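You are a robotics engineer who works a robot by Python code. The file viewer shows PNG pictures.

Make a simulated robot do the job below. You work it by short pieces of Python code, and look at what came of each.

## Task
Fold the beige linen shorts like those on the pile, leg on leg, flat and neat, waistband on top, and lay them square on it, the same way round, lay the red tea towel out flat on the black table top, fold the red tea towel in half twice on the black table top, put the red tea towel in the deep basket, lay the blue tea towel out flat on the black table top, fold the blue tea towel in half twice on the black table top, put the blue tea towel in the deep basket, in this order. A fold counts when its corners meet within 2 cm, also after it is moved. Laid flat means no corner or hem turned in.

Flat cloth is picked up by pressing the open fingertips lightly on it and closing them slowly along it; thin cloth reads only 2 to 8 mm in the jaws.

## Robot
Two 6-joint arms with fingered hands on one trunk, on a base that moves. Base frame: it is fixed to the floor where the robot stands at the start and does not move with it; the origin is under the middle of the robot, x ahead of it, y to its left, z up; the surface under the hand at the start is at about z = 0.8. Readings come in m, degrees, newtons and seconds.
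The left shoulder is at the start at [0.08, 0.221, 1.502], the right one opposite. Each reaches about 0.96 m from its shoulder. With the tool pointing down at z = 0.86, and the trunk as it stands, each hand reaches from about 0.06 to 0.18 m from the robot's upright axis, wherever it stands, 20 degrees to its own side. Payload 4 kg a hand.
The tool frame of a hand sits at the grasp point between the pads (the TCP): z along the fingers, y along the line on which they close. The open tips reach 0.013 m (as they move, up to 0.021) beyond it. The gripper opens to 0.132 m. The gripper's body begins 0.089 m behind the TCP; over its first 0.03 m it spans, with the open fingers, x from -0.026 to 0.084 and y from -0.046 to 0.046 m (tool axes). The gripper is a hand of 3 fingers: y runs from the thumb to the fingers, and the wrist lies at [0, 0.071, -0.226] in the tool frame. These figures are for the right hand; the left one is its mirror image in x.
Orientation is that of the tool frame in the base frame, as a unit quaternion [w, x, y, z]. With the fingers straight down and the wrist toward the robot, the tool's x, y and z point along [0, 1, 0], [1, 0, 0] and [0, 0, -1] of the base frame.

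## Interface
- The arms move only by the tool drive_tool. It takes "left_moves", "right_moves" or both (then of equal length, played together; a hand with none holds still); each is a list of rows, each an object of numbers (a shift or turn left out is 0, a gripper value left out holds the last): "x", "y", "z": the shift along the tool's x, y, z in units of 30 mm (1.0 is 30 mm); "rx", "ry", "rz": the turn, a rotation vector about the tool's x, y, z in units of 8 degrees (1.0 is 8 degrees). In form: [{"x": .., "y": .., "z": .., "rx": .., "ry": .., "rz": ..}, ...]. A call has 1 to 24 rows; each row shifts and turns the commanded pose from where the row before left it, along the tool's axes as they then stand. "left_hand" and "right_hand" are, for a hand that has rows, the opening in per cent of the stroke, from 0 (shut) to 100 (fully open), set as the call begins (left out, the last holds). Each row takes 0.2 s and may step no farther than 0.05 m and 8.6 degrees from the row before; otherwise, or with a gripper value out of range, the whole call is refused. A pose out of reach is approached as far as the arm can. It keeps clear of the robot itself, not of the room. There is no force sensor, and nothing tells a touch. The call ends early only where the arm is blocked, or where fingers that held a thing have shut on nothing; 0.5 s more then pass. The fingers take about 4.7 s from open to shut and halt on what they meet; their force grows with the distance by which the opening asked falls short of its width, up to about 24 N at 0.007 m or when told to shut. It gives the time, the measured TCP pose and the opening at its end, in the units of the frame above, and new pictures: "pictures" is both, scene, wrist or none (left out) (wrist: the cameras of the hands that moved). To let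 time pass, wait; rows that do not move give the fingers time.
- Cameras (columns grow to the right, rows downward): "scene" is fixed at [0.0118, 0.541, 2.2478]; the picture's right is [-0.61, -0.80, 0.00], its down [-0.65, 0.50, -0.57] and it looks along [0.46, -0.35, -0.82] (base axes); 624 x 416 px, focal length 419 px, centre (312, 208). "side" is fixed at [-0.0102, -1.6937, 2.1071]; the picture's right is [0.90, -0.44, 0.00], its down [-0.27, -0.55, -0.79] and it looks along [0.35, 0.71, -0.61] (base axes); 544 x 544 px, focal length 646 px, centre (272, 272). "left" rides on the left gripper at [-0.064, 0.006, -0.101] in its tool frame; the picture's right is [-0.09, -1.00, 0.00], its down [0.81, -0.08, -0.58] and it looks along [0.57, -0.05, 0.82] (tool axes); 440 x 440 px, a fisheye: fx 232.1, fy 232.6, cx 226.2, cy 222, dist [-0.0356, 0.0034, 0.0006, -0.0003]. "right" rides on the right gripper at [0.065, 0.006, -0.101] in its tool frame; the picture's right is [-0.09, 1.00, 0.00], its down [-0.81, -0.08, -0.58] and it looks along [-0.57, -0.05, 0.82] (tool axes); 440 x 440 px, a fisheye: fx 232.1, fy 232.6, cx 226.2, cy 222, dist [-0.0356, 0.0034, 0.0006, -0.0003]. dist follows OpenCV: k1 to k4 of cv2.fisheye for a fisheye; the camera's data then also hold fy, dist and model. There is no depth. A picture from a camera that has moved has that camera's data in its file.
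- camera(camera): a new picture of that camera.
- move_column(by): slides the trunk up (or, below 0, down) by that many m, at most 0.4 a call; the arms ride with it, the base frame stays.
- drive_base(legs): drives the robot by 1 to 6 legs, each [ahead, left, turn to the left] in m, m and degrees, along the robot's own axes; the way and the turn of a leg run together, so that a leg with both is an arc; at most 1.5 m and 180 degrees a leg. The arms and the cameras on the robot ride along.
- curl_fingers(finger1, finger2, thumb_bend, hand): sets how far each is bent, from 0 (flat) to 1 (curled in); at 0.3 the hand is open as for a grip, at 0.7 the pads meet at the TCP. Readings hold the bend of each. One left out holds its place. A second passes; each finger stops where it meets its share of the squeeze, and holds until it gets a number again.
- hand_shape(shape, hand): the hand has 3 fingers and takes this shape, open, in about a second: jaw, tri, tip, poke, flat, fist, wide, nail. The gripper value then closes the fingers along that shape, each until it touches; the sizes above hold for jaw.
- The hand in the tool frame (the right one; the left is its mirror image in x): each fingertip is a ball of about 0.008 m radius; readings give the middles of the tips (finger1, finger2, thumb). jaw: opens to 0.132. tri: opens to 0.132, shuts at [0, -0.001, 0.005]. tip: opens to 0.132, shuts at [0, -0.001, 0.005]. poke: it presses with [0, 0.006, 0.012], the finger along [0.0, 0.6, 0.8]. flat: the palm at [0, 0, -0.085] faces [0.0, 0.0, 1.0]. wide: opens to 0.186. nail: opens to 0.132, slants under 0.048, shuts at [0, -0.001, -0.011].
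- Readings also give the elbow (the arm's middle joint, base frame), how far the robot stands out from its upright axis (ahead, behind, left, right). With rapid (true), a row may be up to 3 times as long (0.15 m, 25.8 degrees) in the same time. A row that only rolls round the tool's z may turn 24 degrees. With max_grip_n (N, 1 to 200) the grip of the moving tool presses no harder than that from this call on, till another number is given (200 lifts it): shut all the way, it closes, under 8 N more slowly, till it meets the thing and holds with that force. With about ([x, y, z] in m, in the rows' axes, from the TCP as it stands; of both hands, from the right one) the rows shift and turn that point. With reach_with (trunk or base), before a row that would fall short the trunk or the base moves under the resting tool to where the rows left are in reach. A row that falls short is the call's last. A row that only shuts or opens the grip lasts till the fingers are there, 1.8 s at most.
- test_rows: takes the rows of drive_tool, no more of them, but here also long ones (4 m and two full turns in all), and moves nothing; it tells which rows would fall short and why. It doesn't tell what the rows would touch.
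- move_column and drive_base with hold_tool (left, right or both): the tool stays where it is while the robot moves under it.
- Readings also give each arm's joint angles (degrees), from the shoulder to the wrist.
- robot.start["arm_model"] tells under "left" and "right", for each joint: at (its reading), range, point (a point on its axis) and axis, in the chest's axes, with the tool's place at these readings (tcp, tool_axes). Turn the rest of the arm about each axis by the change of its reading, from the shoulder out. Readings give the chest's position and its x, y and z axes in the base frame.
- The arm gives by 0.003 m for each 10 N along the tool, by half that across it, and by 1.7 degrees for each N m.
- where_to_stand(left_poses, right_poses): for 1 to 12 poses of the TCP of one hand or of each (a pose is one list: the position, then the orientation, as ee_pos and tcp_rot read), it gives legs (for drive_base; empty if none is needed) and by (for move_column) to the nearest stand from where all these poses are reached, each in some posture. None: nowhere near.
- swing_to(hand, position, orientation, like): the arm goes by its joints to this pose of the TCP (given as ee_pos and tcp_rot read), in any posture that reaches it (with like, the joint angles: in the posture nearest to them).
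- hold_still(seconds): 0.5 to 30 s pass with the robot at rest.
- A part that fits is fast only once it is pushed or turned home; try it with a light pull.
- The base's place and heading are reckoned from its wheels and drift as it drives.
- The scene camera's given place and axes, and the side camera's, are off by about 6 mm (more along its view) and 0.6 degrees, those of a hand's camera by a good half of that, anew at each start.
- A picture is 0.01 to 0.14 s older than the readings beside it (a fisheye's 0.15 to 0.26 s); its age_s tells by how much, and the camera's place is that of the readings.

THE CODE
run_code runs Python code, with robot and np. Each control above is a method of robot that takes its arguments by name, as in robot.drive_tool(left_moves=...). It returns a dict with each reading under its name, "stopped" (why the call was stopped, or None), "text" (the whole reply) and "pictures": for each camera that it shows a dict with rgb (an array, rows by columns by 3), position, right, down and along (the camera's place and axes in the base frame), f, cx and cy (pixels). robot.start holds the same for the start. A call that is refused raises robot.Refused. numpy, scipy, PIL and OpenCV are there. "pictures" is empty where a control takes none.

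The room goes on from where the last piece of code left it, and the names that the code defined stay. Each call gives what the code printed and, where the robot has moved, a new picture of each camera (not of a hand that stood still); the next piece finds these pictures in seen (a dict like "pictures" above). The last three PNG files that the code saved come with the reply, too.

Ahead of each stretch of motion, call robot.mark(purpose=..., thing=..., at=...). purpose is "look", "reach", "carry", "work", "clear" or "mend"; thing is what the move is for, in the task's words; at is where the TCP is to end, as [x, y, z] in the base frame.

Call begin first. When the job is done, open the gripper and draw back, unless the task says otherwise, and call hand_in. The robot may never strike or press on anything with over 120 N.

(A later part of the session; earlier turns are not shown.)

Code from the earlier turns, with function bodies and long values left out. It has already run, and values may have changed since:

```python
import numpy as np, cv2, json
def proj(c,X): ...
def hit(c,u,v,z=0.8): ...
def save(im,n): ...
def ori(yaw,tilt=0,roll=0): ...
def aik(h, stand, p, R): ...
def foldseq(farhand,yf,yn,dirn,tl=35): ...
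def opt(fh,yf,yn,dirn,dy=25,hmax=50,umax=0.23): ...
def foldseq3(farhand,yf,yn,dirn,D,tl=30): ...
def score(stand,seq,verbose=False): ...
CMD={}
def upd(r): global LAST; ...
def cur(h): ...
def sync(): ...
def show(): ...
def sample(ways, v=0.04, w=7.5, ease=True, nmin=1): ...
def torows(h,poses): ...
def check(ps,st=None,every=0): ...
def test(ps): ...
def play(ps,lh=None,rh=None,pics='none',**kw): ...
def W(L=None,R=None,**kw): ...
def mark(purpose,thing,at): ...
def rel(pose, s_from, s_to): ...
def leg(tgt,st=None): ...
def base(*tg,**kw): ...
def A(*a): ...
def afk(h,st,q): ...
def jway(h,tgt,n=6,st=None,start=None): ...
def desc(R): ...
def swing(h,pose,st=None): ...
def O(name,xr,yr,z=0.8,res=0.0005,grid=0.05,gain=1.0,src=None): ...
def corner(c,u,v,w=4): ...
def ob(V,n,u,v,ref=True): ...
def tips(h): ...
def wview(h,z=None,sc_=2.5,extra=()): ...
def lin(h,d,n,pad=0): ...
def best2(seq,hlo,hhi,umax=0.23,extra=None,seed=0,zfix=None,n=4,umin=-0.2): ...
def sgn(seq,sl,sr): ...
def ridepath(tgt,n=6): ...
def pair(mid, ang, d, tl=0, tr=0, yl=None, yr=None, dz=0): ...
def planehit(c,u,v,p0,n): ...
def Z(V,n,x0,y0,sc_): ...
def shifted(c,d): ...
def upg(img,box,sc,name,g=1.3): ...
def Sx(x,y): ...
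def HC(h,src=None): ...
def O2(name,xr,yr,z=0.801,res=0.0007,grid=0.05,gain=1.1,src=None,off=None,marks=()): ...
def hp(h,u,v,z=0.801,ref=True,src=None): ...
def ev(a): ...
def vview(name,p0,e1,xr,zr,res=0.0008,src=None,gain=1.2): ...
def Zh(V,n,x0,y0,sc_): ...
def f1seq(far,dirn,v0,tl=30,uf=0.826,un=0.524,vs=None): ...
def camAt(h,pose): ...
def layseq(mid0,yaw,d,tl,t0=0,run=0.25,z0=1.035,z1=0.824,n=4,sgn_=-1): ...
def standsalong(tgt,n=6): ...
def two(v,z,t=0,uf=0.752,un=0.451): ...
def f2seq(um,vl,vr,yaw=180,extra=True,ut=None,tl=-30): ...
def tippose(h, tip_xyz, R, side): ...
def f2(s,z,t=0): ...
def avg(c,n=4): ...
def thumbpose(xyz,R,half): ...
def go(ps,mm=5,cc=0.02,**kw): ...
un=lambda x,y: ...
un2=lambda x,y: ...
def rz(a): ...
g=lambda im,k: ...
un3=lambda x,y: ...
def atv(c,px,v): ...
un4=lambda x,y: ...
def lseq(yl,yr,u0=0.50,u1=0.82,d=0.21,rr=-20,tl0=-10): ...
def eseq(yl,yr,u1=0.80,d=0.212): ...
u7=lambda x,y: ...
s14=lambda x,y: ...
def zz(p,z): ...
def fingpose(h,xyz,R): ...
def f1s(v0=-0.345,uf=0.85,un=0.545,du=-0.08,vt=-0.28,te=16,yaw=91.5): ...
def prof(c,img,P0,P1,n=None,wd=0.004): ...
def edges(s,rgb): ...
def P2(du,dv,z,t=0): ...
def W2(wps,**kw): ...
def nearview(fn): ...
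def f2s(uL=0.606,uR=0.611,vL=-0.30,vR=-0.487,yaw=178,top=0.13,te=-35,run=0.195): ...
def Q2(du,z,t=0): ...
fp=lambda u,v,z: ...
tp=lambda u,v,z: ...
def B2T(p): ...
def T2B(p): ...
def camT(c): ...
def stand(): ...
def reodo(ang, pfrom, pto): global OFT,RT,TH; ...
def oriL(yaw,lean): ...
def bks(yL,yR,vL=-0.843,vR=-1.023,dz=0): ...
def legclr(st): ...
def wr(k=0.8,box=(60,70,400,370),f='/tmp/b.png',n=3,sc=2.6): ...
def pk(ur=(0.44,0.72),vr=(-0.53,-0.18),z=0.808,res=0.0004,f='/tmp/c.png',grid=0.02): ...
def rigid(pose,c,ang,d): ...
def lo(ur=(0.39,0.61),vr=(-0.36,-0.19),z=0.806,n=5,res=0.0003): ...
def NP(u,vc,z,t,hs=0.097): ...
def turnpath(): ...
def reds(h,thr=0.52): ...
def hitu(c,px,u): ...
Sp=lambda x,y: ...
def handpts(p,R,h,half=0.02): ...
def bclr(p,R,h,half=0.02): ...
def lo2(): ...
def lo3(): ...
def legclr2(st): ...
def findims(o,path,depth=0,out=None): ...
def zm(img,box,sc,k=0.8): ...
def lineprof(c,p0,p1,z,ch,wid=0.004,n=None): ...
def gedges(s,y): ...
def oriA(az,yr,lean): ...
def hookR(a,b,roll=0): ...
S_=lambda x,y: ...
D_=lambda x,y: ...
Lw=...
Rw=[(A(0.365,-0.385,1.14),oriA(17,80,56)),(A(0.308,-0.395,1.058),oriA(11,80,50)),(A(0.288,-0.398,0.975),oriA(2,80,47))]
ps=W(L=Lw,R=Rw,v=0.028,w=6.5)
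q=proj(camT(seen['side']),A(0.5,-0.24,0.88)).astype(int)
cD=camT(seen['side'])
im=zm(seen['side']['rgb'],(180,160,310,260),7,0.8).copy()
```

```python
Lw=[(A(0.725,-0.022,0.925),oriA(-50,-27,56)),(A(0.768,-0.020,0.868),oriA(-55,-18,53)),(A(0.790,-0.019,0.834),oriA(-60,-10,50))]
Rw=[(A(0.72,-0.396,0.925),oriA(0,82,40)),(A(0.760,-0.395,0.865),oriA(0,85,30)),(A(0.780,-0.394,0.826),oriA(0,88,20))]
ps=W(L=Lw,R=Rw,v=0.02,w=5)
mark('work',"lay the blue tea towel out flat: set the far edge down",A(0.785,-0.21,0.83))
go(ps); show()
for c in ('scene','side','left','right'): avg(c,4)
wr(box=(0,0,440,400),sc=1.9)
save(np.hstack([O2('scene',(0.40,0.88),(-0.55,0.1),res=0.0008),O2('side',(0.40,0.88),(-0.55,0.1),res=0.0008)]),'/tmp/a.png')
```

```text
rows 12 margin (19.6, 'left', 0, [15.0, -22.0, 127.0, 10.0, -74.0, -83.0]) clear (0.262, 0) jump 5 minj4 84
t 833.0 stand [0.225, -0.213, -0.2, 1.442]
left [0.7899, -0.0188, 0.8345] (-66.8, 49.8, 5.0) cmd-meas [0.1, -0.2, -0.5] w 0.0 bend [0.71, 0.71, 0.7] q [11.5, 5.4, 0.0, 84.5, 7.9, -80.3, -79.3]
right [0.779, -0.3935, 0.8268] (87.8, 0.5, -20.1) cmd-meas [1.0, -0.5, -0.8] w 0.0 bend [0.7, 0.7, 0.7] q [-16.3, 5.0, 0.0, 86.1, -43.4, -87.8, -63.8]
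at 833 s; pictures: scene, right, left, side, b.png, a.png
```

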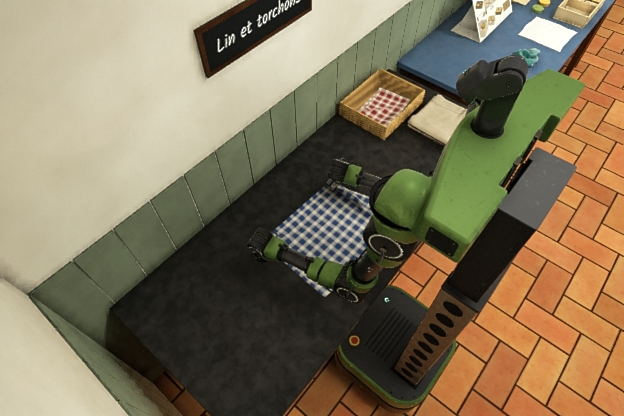

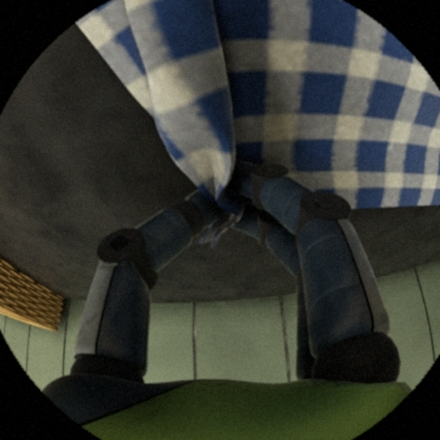

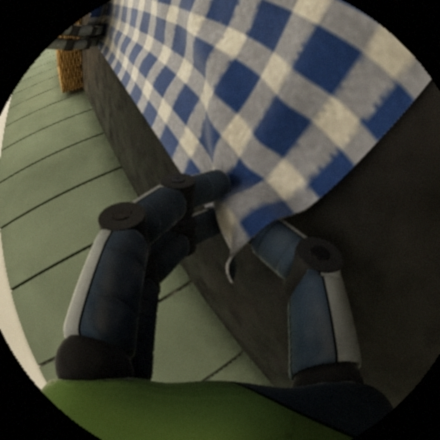

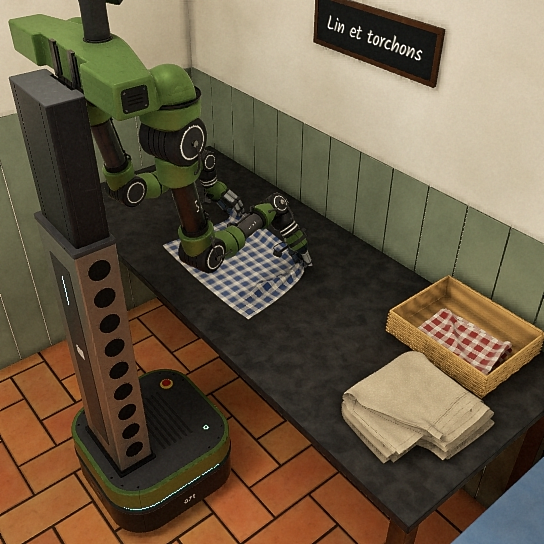

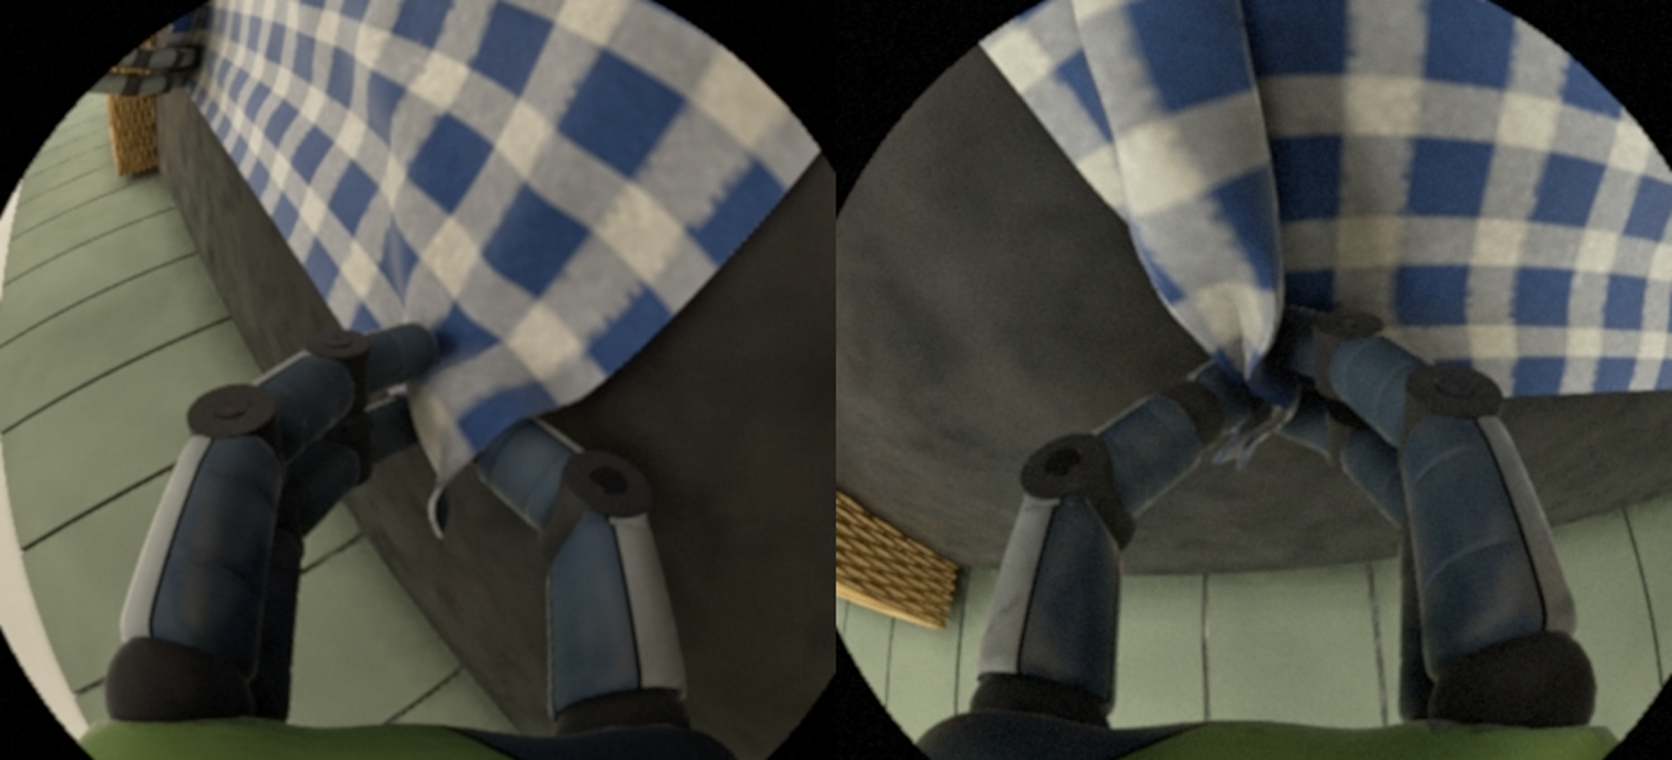

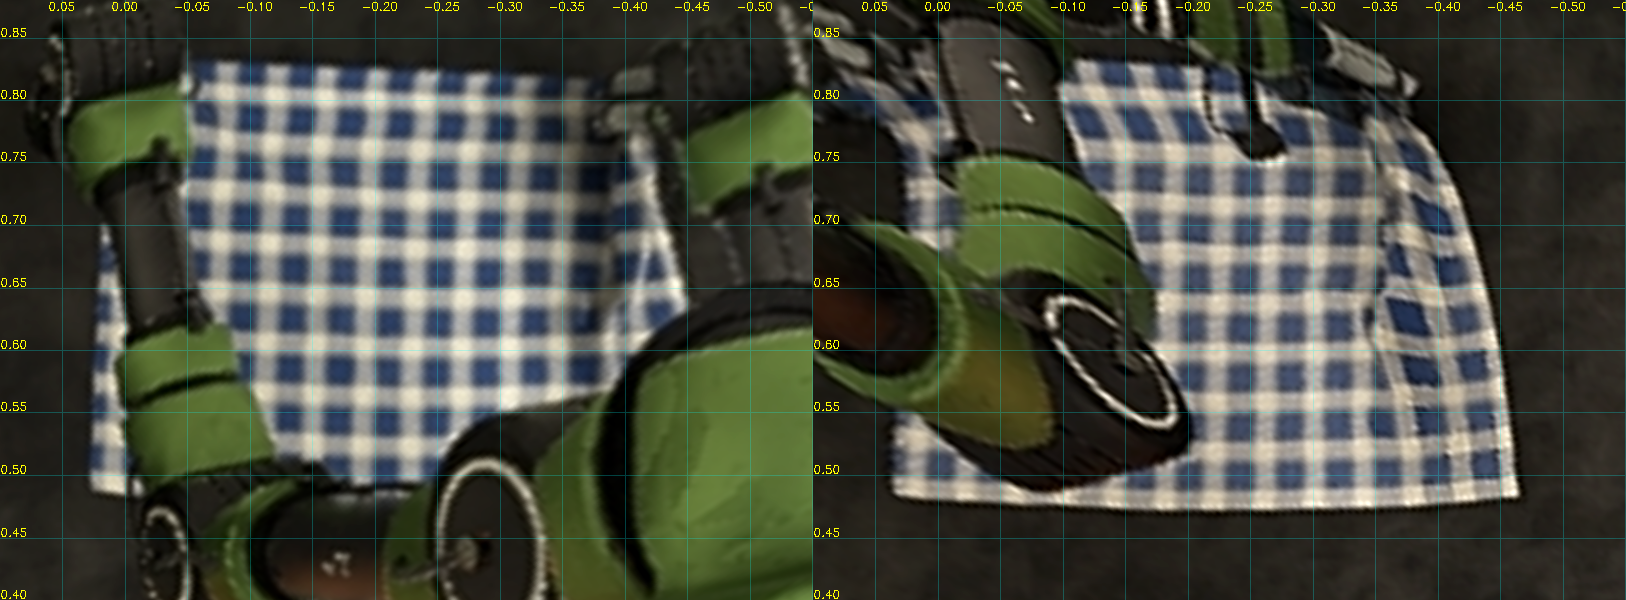

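```python
mark('clear',"blue tea towel's right corner",A(0.79,-0.41,0.87))
p0,R0=CMD['right']
ps={'right':lin('right',(0,0,0),1,3)}
go(ps,rh=22)
go(W(R=[(A(0.783,-0.398,0.845),oriA(0,88,16)),(A(0.79,-0.405,0.872),oriA(0,88,10))],v=0.012)); show()
for c in ('scene','side','right'): avg(c,5)
save(O2('right',(0.66,0.86),(-0.50,-0.30),z=0.803,res=0.00025,grid=0.02,gain=1.5,marks=tips('right')),'/tmp/a.png')
save(zm(seen['right']['rgb'],(60,0,380,300),3.2,0.7),'/tmp/b.png')
save(zm(seen['side']['rgb'],(230,220,330,325),9,0.8),'/tmp/c.png')
```

```text
rows 4 margin (28.2, 'right', 0, [-16.0, 5.0, 86.0, -43.0, -87.0, -64.0]) clear (0.28, 0) jump 0 minj4 86
rows 6 margin (17.2, 'right', 5, [-13.0, 11.0, 87.0, -41.0, -98.0, -78.0]) clear (0.282, 0) jump 3 minj4 86
t 836.3 stand [0.225, -0.213, -0.2, 1.442]
left [0.7896, -0.0185, 0.8345] (-66.7, 49.7, 5.0) cmd-meas [0.4, -0.5, -0.5] w 0.0 bend [0.71, 0.71, 0.7] q [11.5, 5.4, 0.0, 84.6, 7.8, -80.4, -79.3]
right [0.7891, -0.405, 0.872] (88.0, 0.6, -10.1) cmd-meas [0.9, -0.0, -0.0] w 0.0301 bend [0.61, 0.61, 0.61] q [-13.1, 11.5, 0.0, 87.0, -41.0, -98.2, -77.7]
at 836 s; pictures: scene, right, side, a.png, b.png, c.png
```

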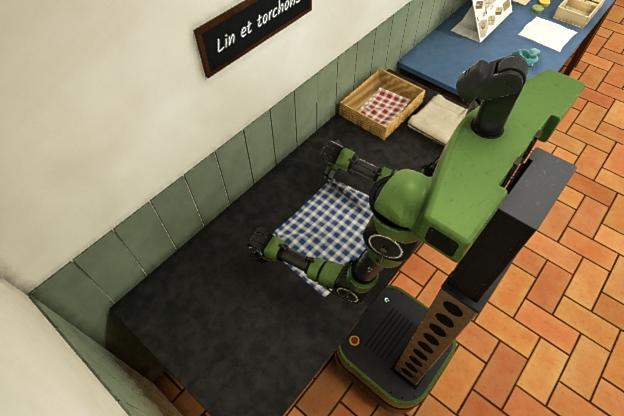

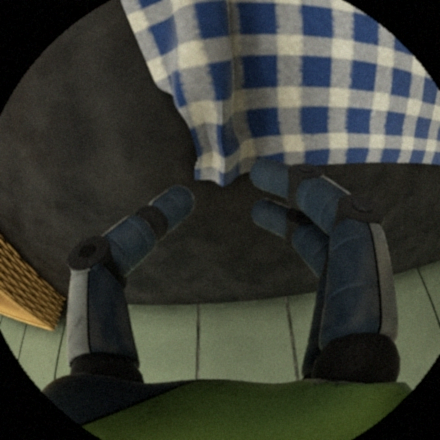

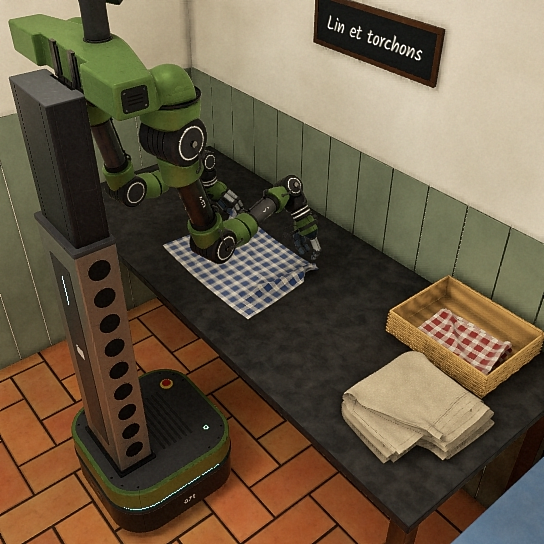

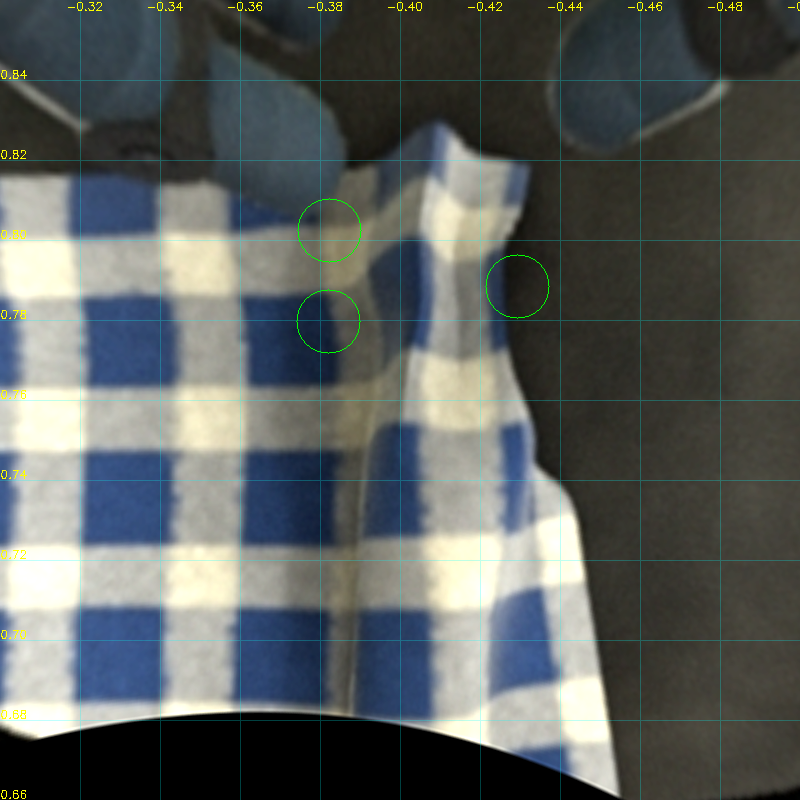

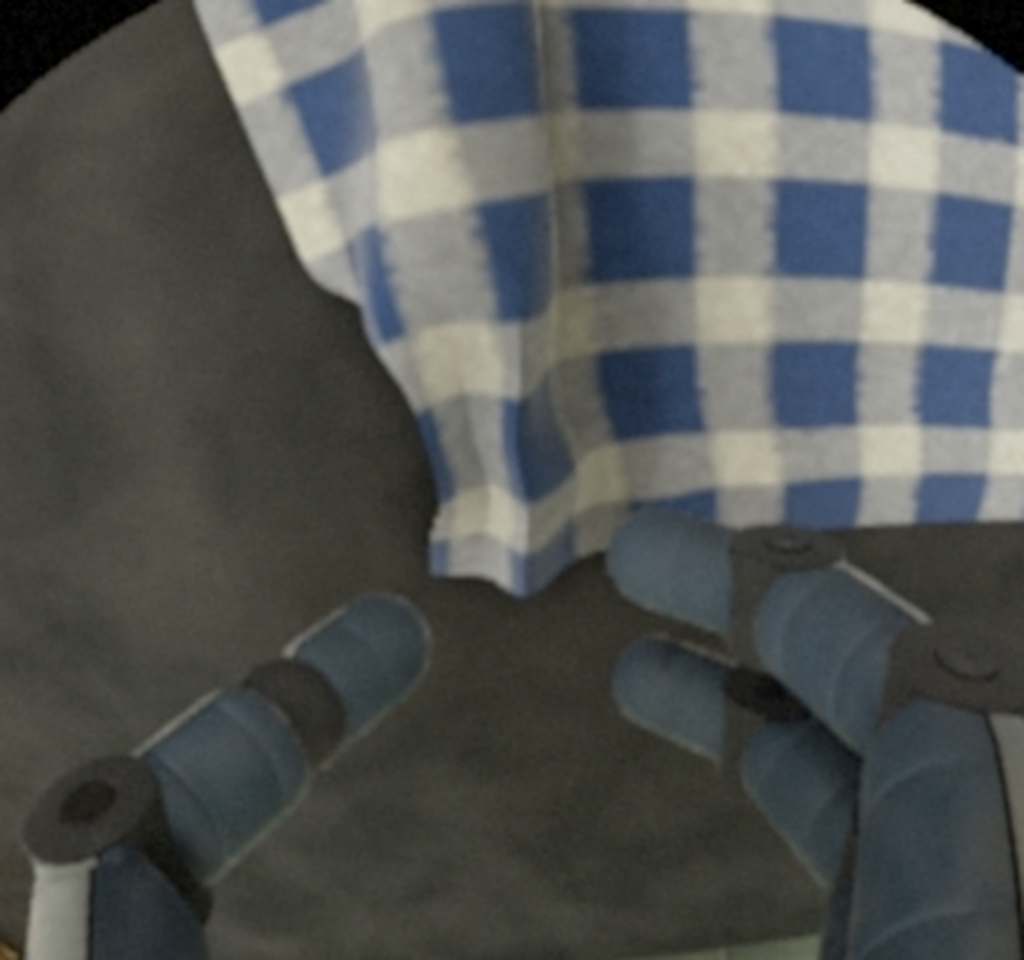

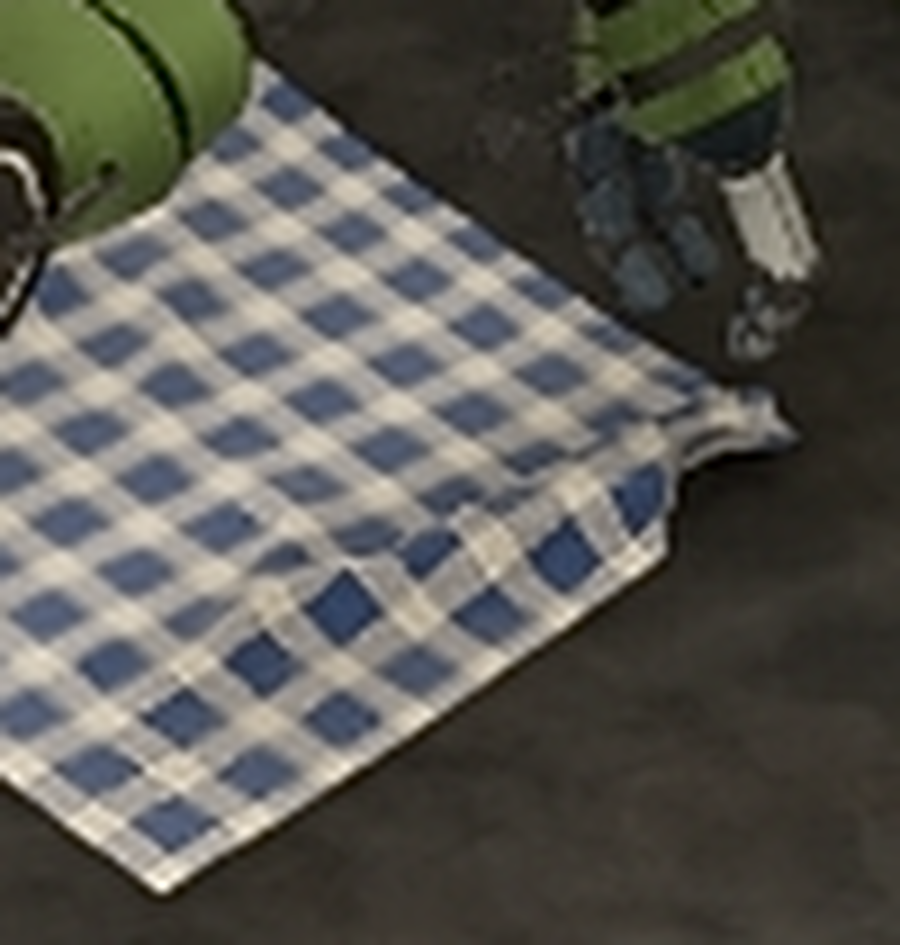

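```python
avg('side',16); avg('right',12); avg('left',12); avg('scene',12)
a1=zm(seen['side']['rgb'],(290,252,326,288),22,0.6)
x=proj(camT(seen['scene']),A(0.79,-0.41,0.81)).astype(int)
a2=zm(seen['scene']['rgb'],(x[0]-18,x[1]-18,x[0]+18,x[1]+18),22,0.7)
save(np.hstack([a1,a2]),'/tmp/a.png')
x=proj(HC('left'),A(0.79,-0.41,0.81)).astype(int); print(x)
save(np.hstack([zm(seen['right']['rgb'],(150,60,270,200),6,0.55),zm(seen['left']['rgb'],(x[0]-25,x[1]-30,x[0]+35,x[1]+40),12,0.55)]),'/tmp/b.png')
```

```text
[97 36]
at 836 s; pictures: a.png, b.png
```

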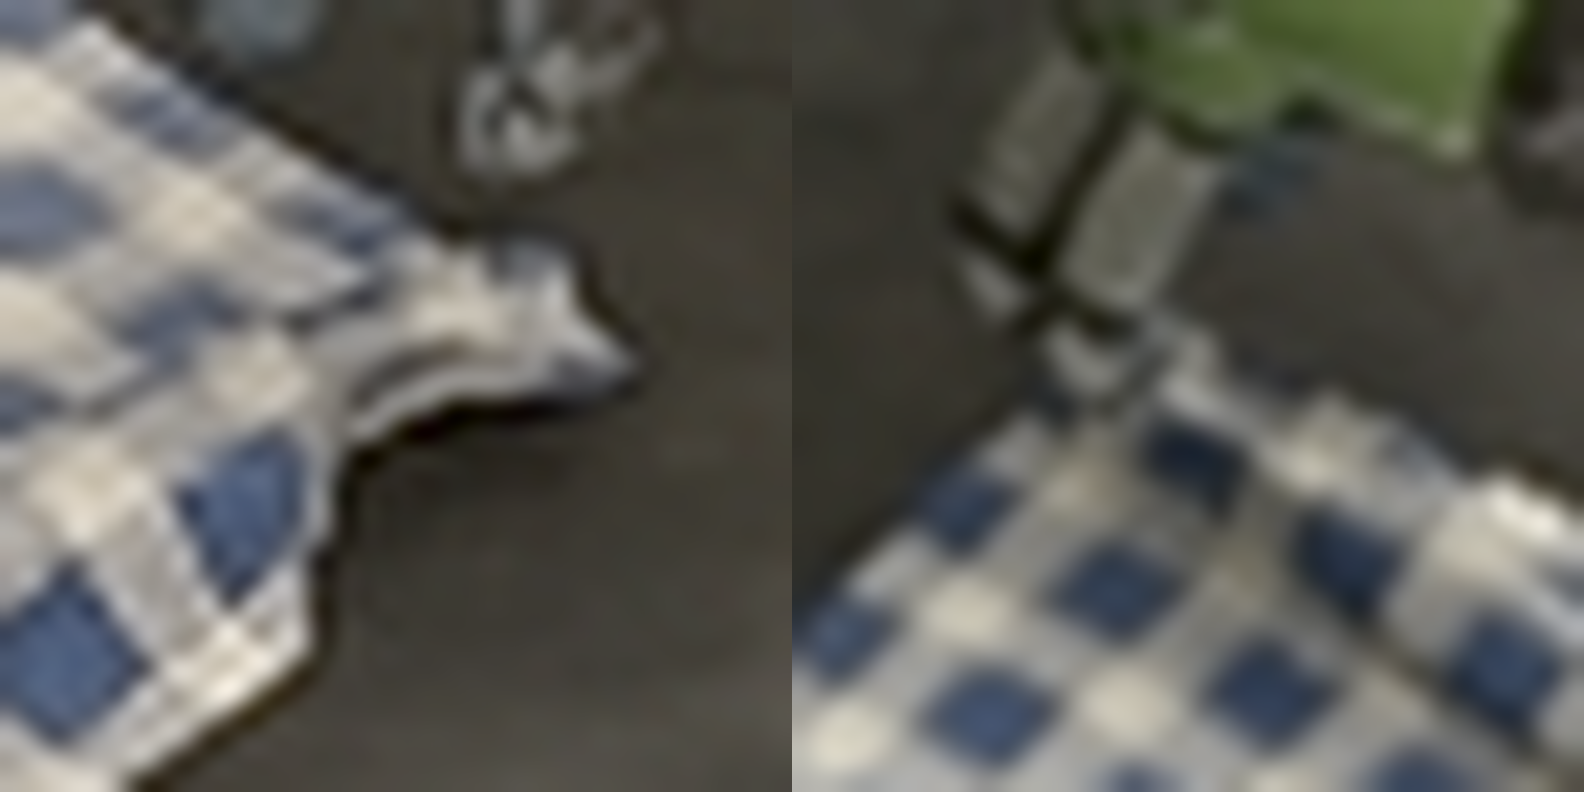

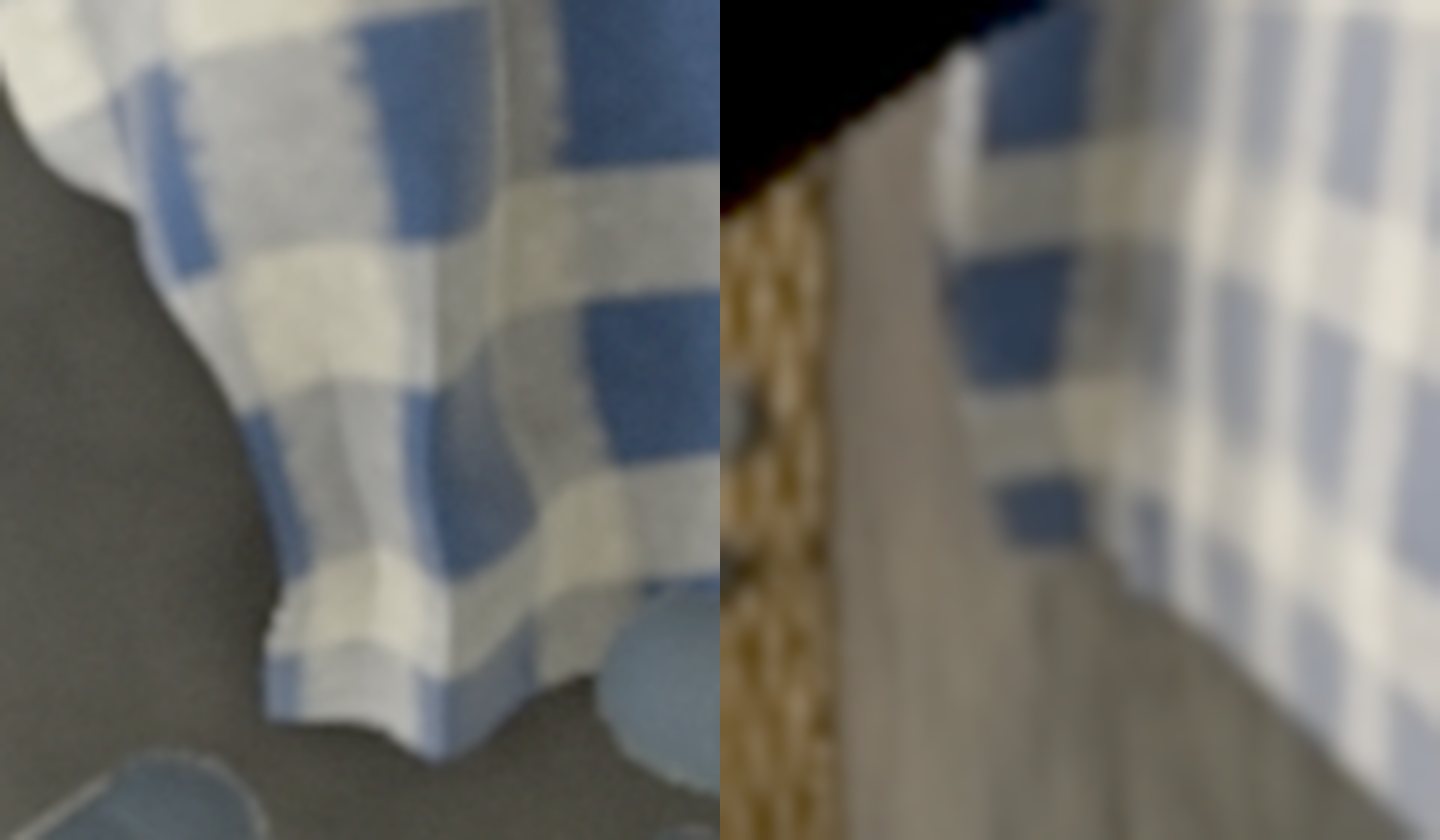

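```python
for yw in (90,110,130):
    Rf=ori(yw,-12,0)
    po=fingpose('right',(0.72,-0.437,0.808),Rf); print(yw,po[0].round(3),aik('right',stand(),*po)[0].round(0),aik('right',stand(),po[0]+A(0,0,0.04),Rf)[0].round(0))
```

```text
90 [ 0.72  -0.458  0.818] [-13.   6.  81. -51. -98. -80.] [ -13.    6.   88.  -52. -103.  -86.]
110 [ 0.727 -0.457  0.818] [-13.   1.  87. -52. -83. -93.] [-13.   1.  94. -51. -88. -99.]
130 [ 0.733 -0.453  0.818] [ -11.   -4.   93.  -48.  -67. -108.] [ -11.   -4.  100.  -46.  -72. -113.]
at 836 s; pictures: none, as the robot has not moved
```

```python
Rf=ori(99,-12,0)
a_=fingpose('right',(0.720,-0.4375,0.8082),Rf); b_=fingpose('right',(0.718,-0.477,0.8082),Rf)
mark('work',"lay the blue tea towel out flat: smooth the pleat",b_[0])
go(W(R=[(a_[0]+A(0.012,0.002,0.035),Rf),a_],v=0.02,w=6)); show()
go(W(R=[b_],v=0.008)); show()
avg('right',6); avg('side',6)
save(O2('right',(0.66,0.86),(-0.54,-0.34),z=0.803,res=0.00025,grid=0.02,gain=1.5,marks=tips('right')),'/tmp/a.png')
save(zm(seen['right']['rgb'],(60,0,400,400),2.6,0.7),'/tmp/b.png')
save(zm(seen['side']['rgb'],(230,220,340,325),9,0.8),'/tmp/c.png')
```

```text
rows 8 margin (17.3, 'right', 0, [-13.0, 11.0, 87.0, -42.0, -98.0, -79.0]) clear (0.291, 7) jump 3 minj4 84
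t 838.4 stand [0.225, -0.213, -0.2, 1.442]
left [0.7896, -0.0184, 0.8346] (-66.7, 49.7, 5.0) cmd-meas [0.4, -0.6, -0.6] w 0.0 bend [0.71, 0.71, 0.7] q [11.5, 5.4, 0.0, 84.5, 7.8, -80.3, -79.3]
right [0.7216, -0.4581, 0.8193] (98.8, -11.9, -0.1) cmd-meas [1.5, -0.4, -1.2] w 0.0301 bend [0.61, 0.61, 0.61] q [-13.4, 4.4, 0.0, 84.5, -51.8, -92.6, -86.2]
rows 7 margin (23.6, 'right', 0, [-13.0, 4.0, 84.0, -52.0, -91.0, -86.0]) clear (0.294, 0) jump 1 minj4 84
t 840.4 stand [0.225, -0.213, -0.2, 1.442]
left [0.7897, -0.0185, 0.8344] (-66.7, 49.7, 5.0) cmd-meas [0.3, -0.5, -0.4] w 0.0 bend [0.71, 0.71, 0.7] q [11.5, 5.4, 0.0, 84.5, 7.8, -80.3, -79.3]
right [0.7198, -0.498, 0.8189] (98.8, -11.8, -0.1) cmd-meas [1.2, 0.0, -0.8] w 0.0306 bend [0.61, 0.62, 0.61] q [-7.8, 3.0, 0.0, 86.1, -51.8, -88.4, -89.9]
at 840 s; pictures: scene, right, side, a.png, b.png, c.png
```

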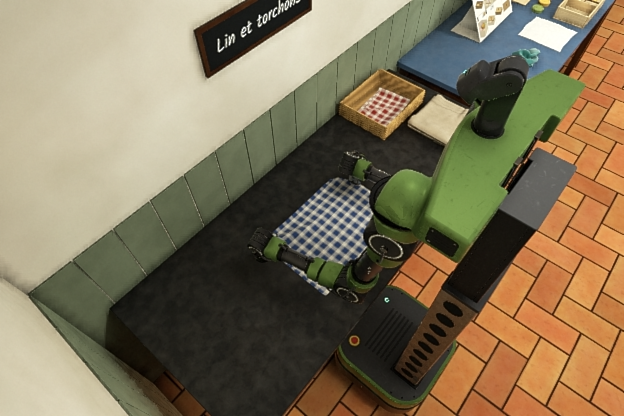

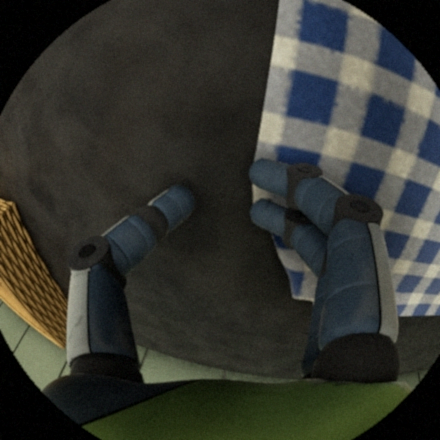

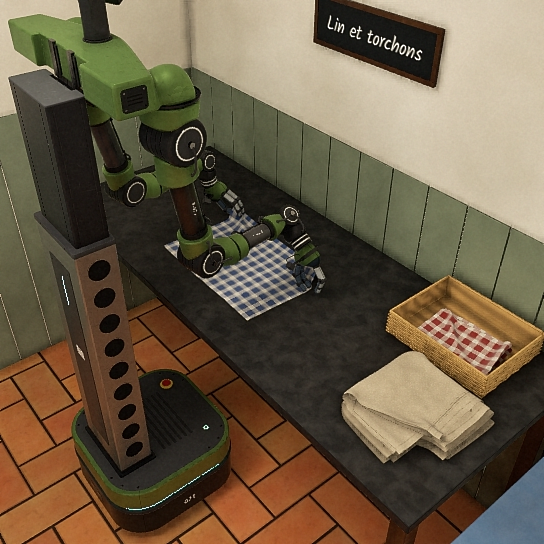

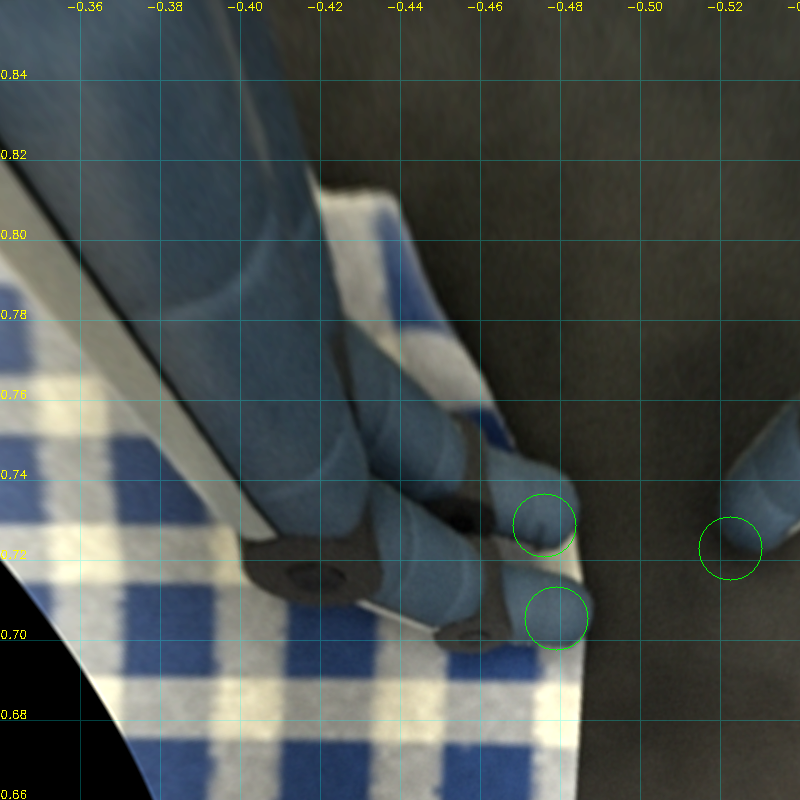

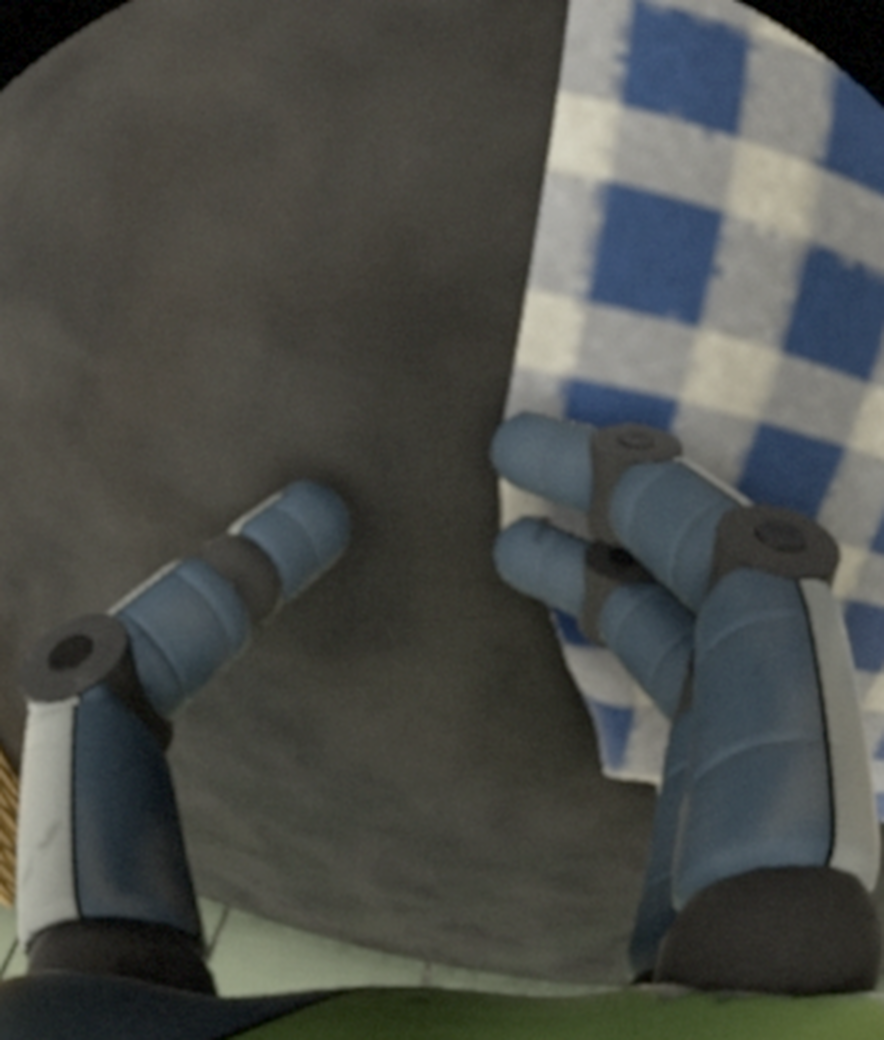

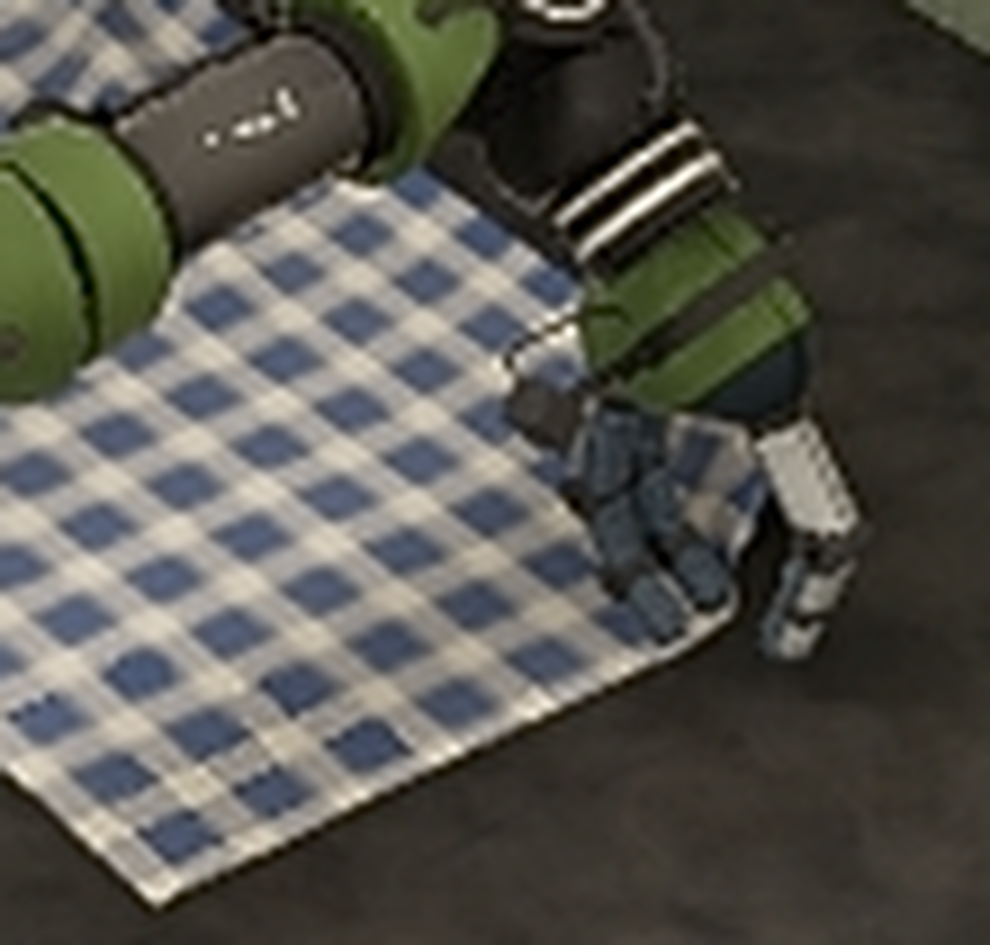

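```python
mark('reach',"blue tea towel's curled corner",A(0.82,-0.45,0.86))
p0,R0=CMD['right']
ps=W(R=[(p0+A(0.002,-0.002,0.022),R0),(A(0.765,-0.485,0.872),ori(125,-6)),(A(0.81,-0.465,0.868),ori(150,0))],v=0.025,w=7)
go(ps); show()
avg('side',12); avg('right',8); avg('left',8); avg('scene',8)
save(O2('right',(0.70,0.86),(-0.52,-0.36),z=0.803,res=0.0002,grid=0.02,gain=1.5,marks=tips('right')),'/tmp/a.png')
x=proj(HC('left'),A(0.79,-0.43,0.81)).astype(int)
save(np.hstack([zm(seen['right']['rgb'],(130,80,330,280),4.2,0.55),zm(seen['left']['rgb'],(x[0]-25,x[1]-30,x[0]+35,x[1]+40),12,0.55)]),'/tmp/b.png')
save(zm(seen['side']['rgb'],(285,250,335,300),16,0.6),'/tmp/c.png')
```

```text
rows 10 margin (25.9, 'right', 9, [-1.0, 9.0, 90.0, -21.0, -65.0, -146.0]) clear (0.302, 9) jump 7 minj4 88
t 843.1 stand [0.225, -0.213, -0.2, 1.442]
left [0.7895, -0.0187, 0.8346] (-66.7, 49.7, 5.0) cmd-meas [0.5, -0.3, -0.6] w 0.0 bend [0.71, 0.71, 0.7] q [11.5, 5.4, 0.0, 84.6, 7.8, -80.4, -79.3]
right [0.8088, -0.4656, 0.8688] (149.9, 0.1, 0.2) cmd-meas [1.2, 0.6, -0.8] w 0.0298 bend [0.61, 0.61, 0.61] q [-1.1, 9.3, 0.0, 90.0, -21.5, -65.2, -146.0]
at 843 s; pictures: scene, right, side, a.png, b.png, c.png
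```

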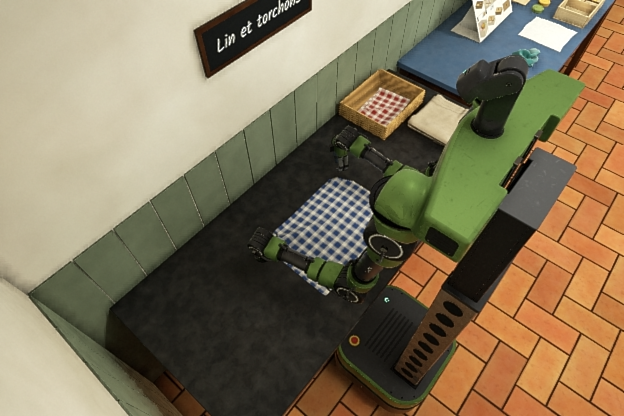

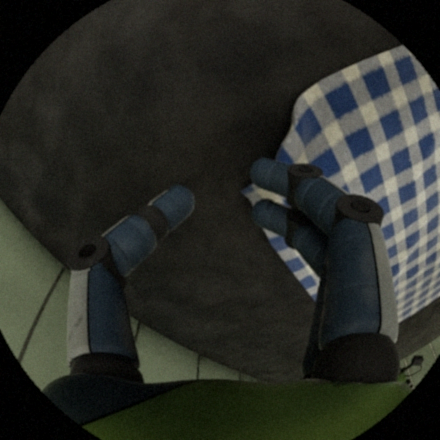

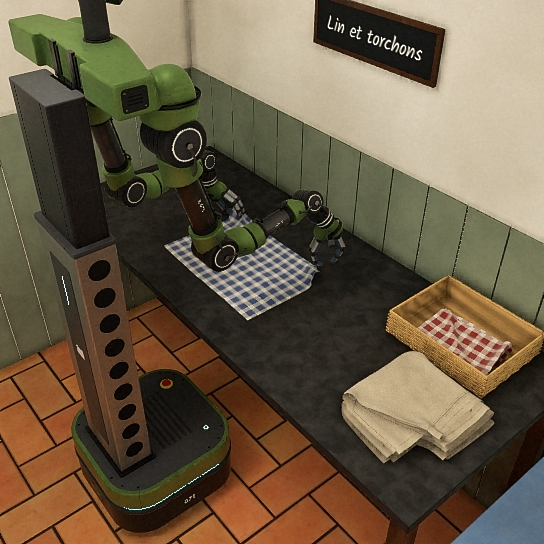

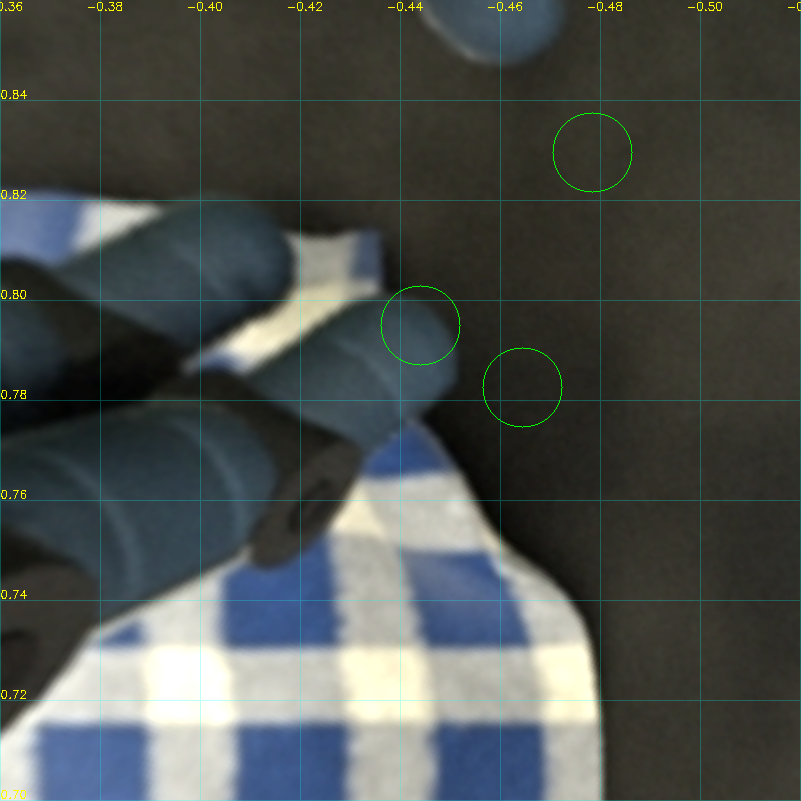

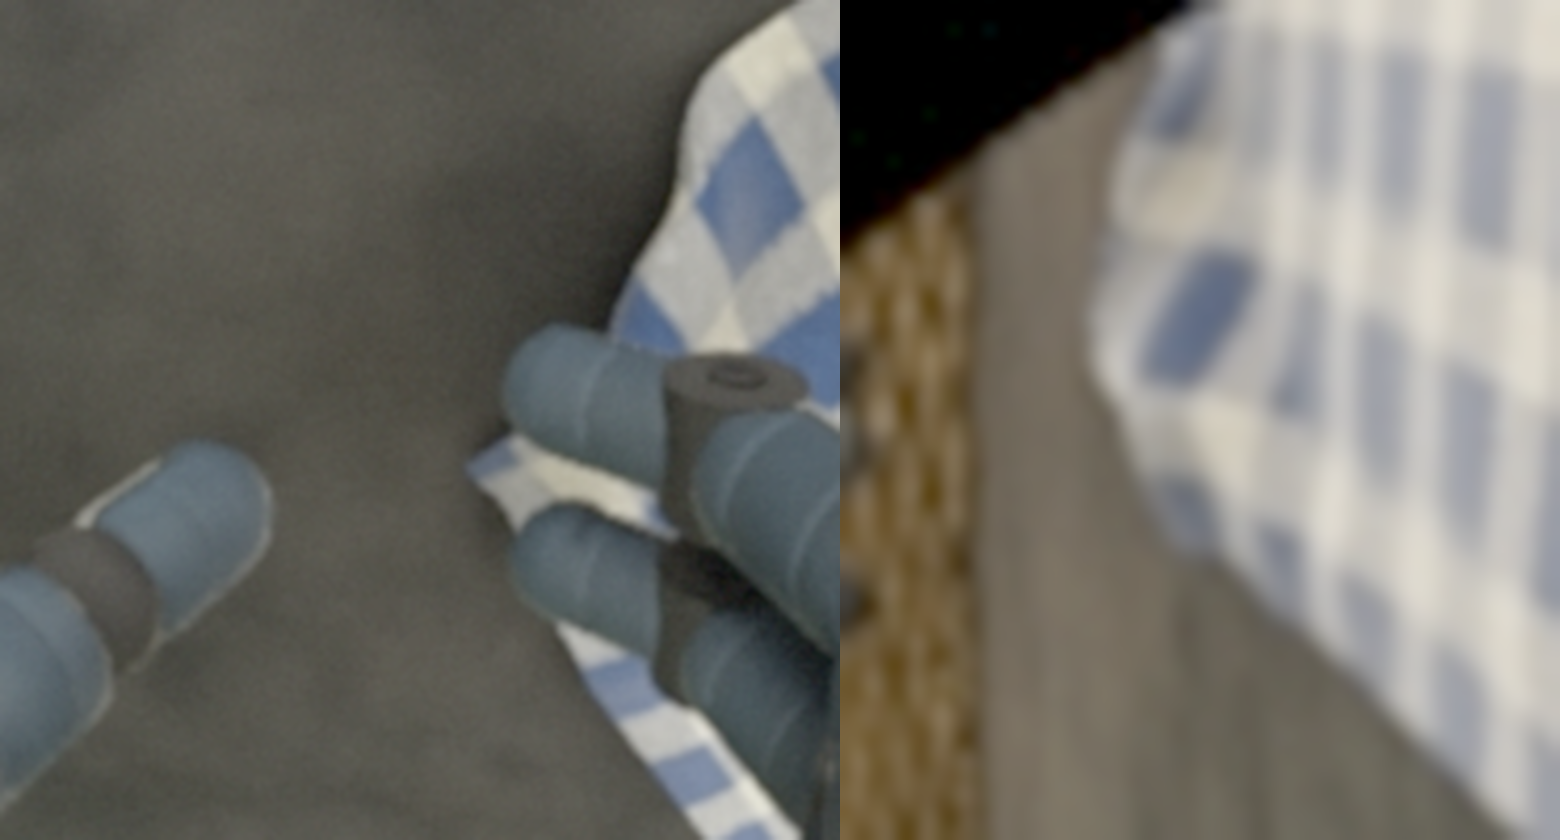

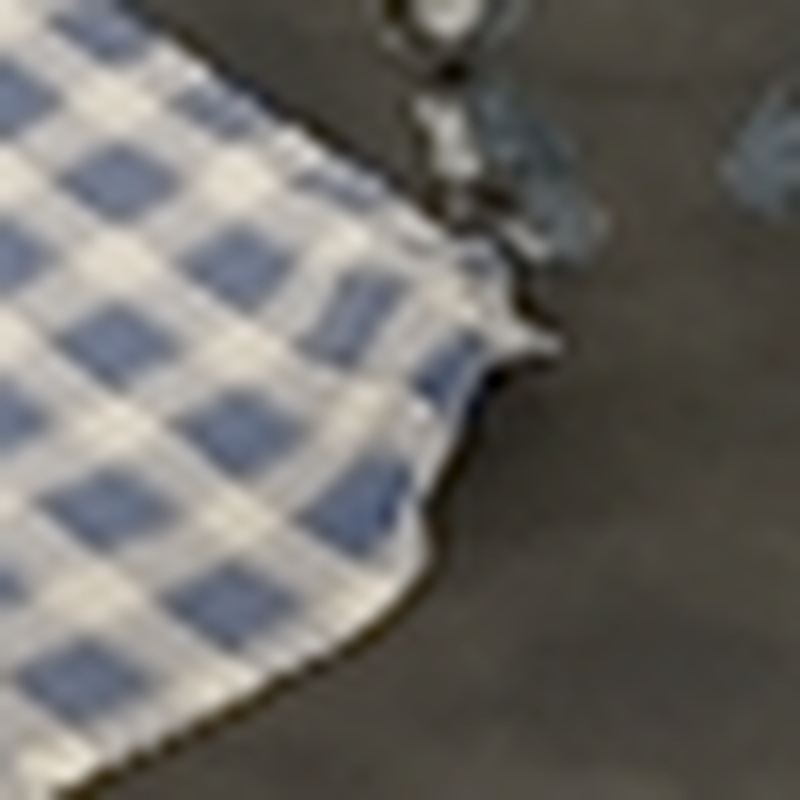

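```python
LK=CMD['left']
hf=0.0285
T_=lambda u,v,z,yw,t=25: thumbpose((u,v,z),ori(yw,t),hf)
Lw=[(LK[0]+A(-0.001,0,0.025),LK[1]),(LK[0]+A(-0.003,-0.001,0.052),LK[1])]
Rw=[T_(0.86,-0.30,0.865,160,14),T_(0.858,-0.15,0.835,170,25)]
ps=W(L=Lw,R=Rw,v=0.035,w=7); check(ps,every=3)
for po in (T_(0.80,-0.15,0.8095,170),T_(0.79,-0.40,0.8095,160),T_(0.795,-0.52,0.8095,152)): print(po[0].round(3),aik('right',stand(),*po)[0].round(0))
```

```text
0 {'left': [11.0, 5.0, 85.0, 8.0, -80.0, -79.0], 'right': [-3.0, 10.0, 89.0, -21.0, -66.0, -146.0]} 0.302
3 {'left': [11.0, 5.0, 87.0, 8.0, -82.0, -78.0], 'right': [-12.0, 19.0, 79.0, -18.0, -73.0, -143.0]} 0.263
6 {'left': [11.0, 4.0, 90.0, 8.0, -85.0, -78.0], 'right': [-20.0, 29.0, 63.0, -14.0, -74.0, -142.0]} 0.164
9 {'left': [11.0, 4.0, 94.0, 8.0, -88.0, -78.0], 'right': [-26.0, 45.0, 30.0, -10.0, -64.0, -139.0]} 0.078
10 {'left': [11.0, 4.0, 94.0, 8.0, -88.0, -78.0], 'right': [-27.0, 53.0, 14.0, -11.0, -56.0, -138.0]} 0.069
rows 11 margin (0.0, 'right', 10, [-27.0, 53.0, 14.0, -11.0, -56.0, -138.0]) clear (0.069, 10) jump 16 minj4 14
[ 0.776 -0.146  0.825] [ -30.   34.   46.  -10.  -69. -138.]
[ 0.767 -0.392  0.825] [  -4.   17.   73.   -6.  -76. -156.]
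[ 0.774 -0.509  0.825] [  10.   19.   70.   -5.  -75. -162.]
at 843 s; pictures: none, as the robot has not moved
```

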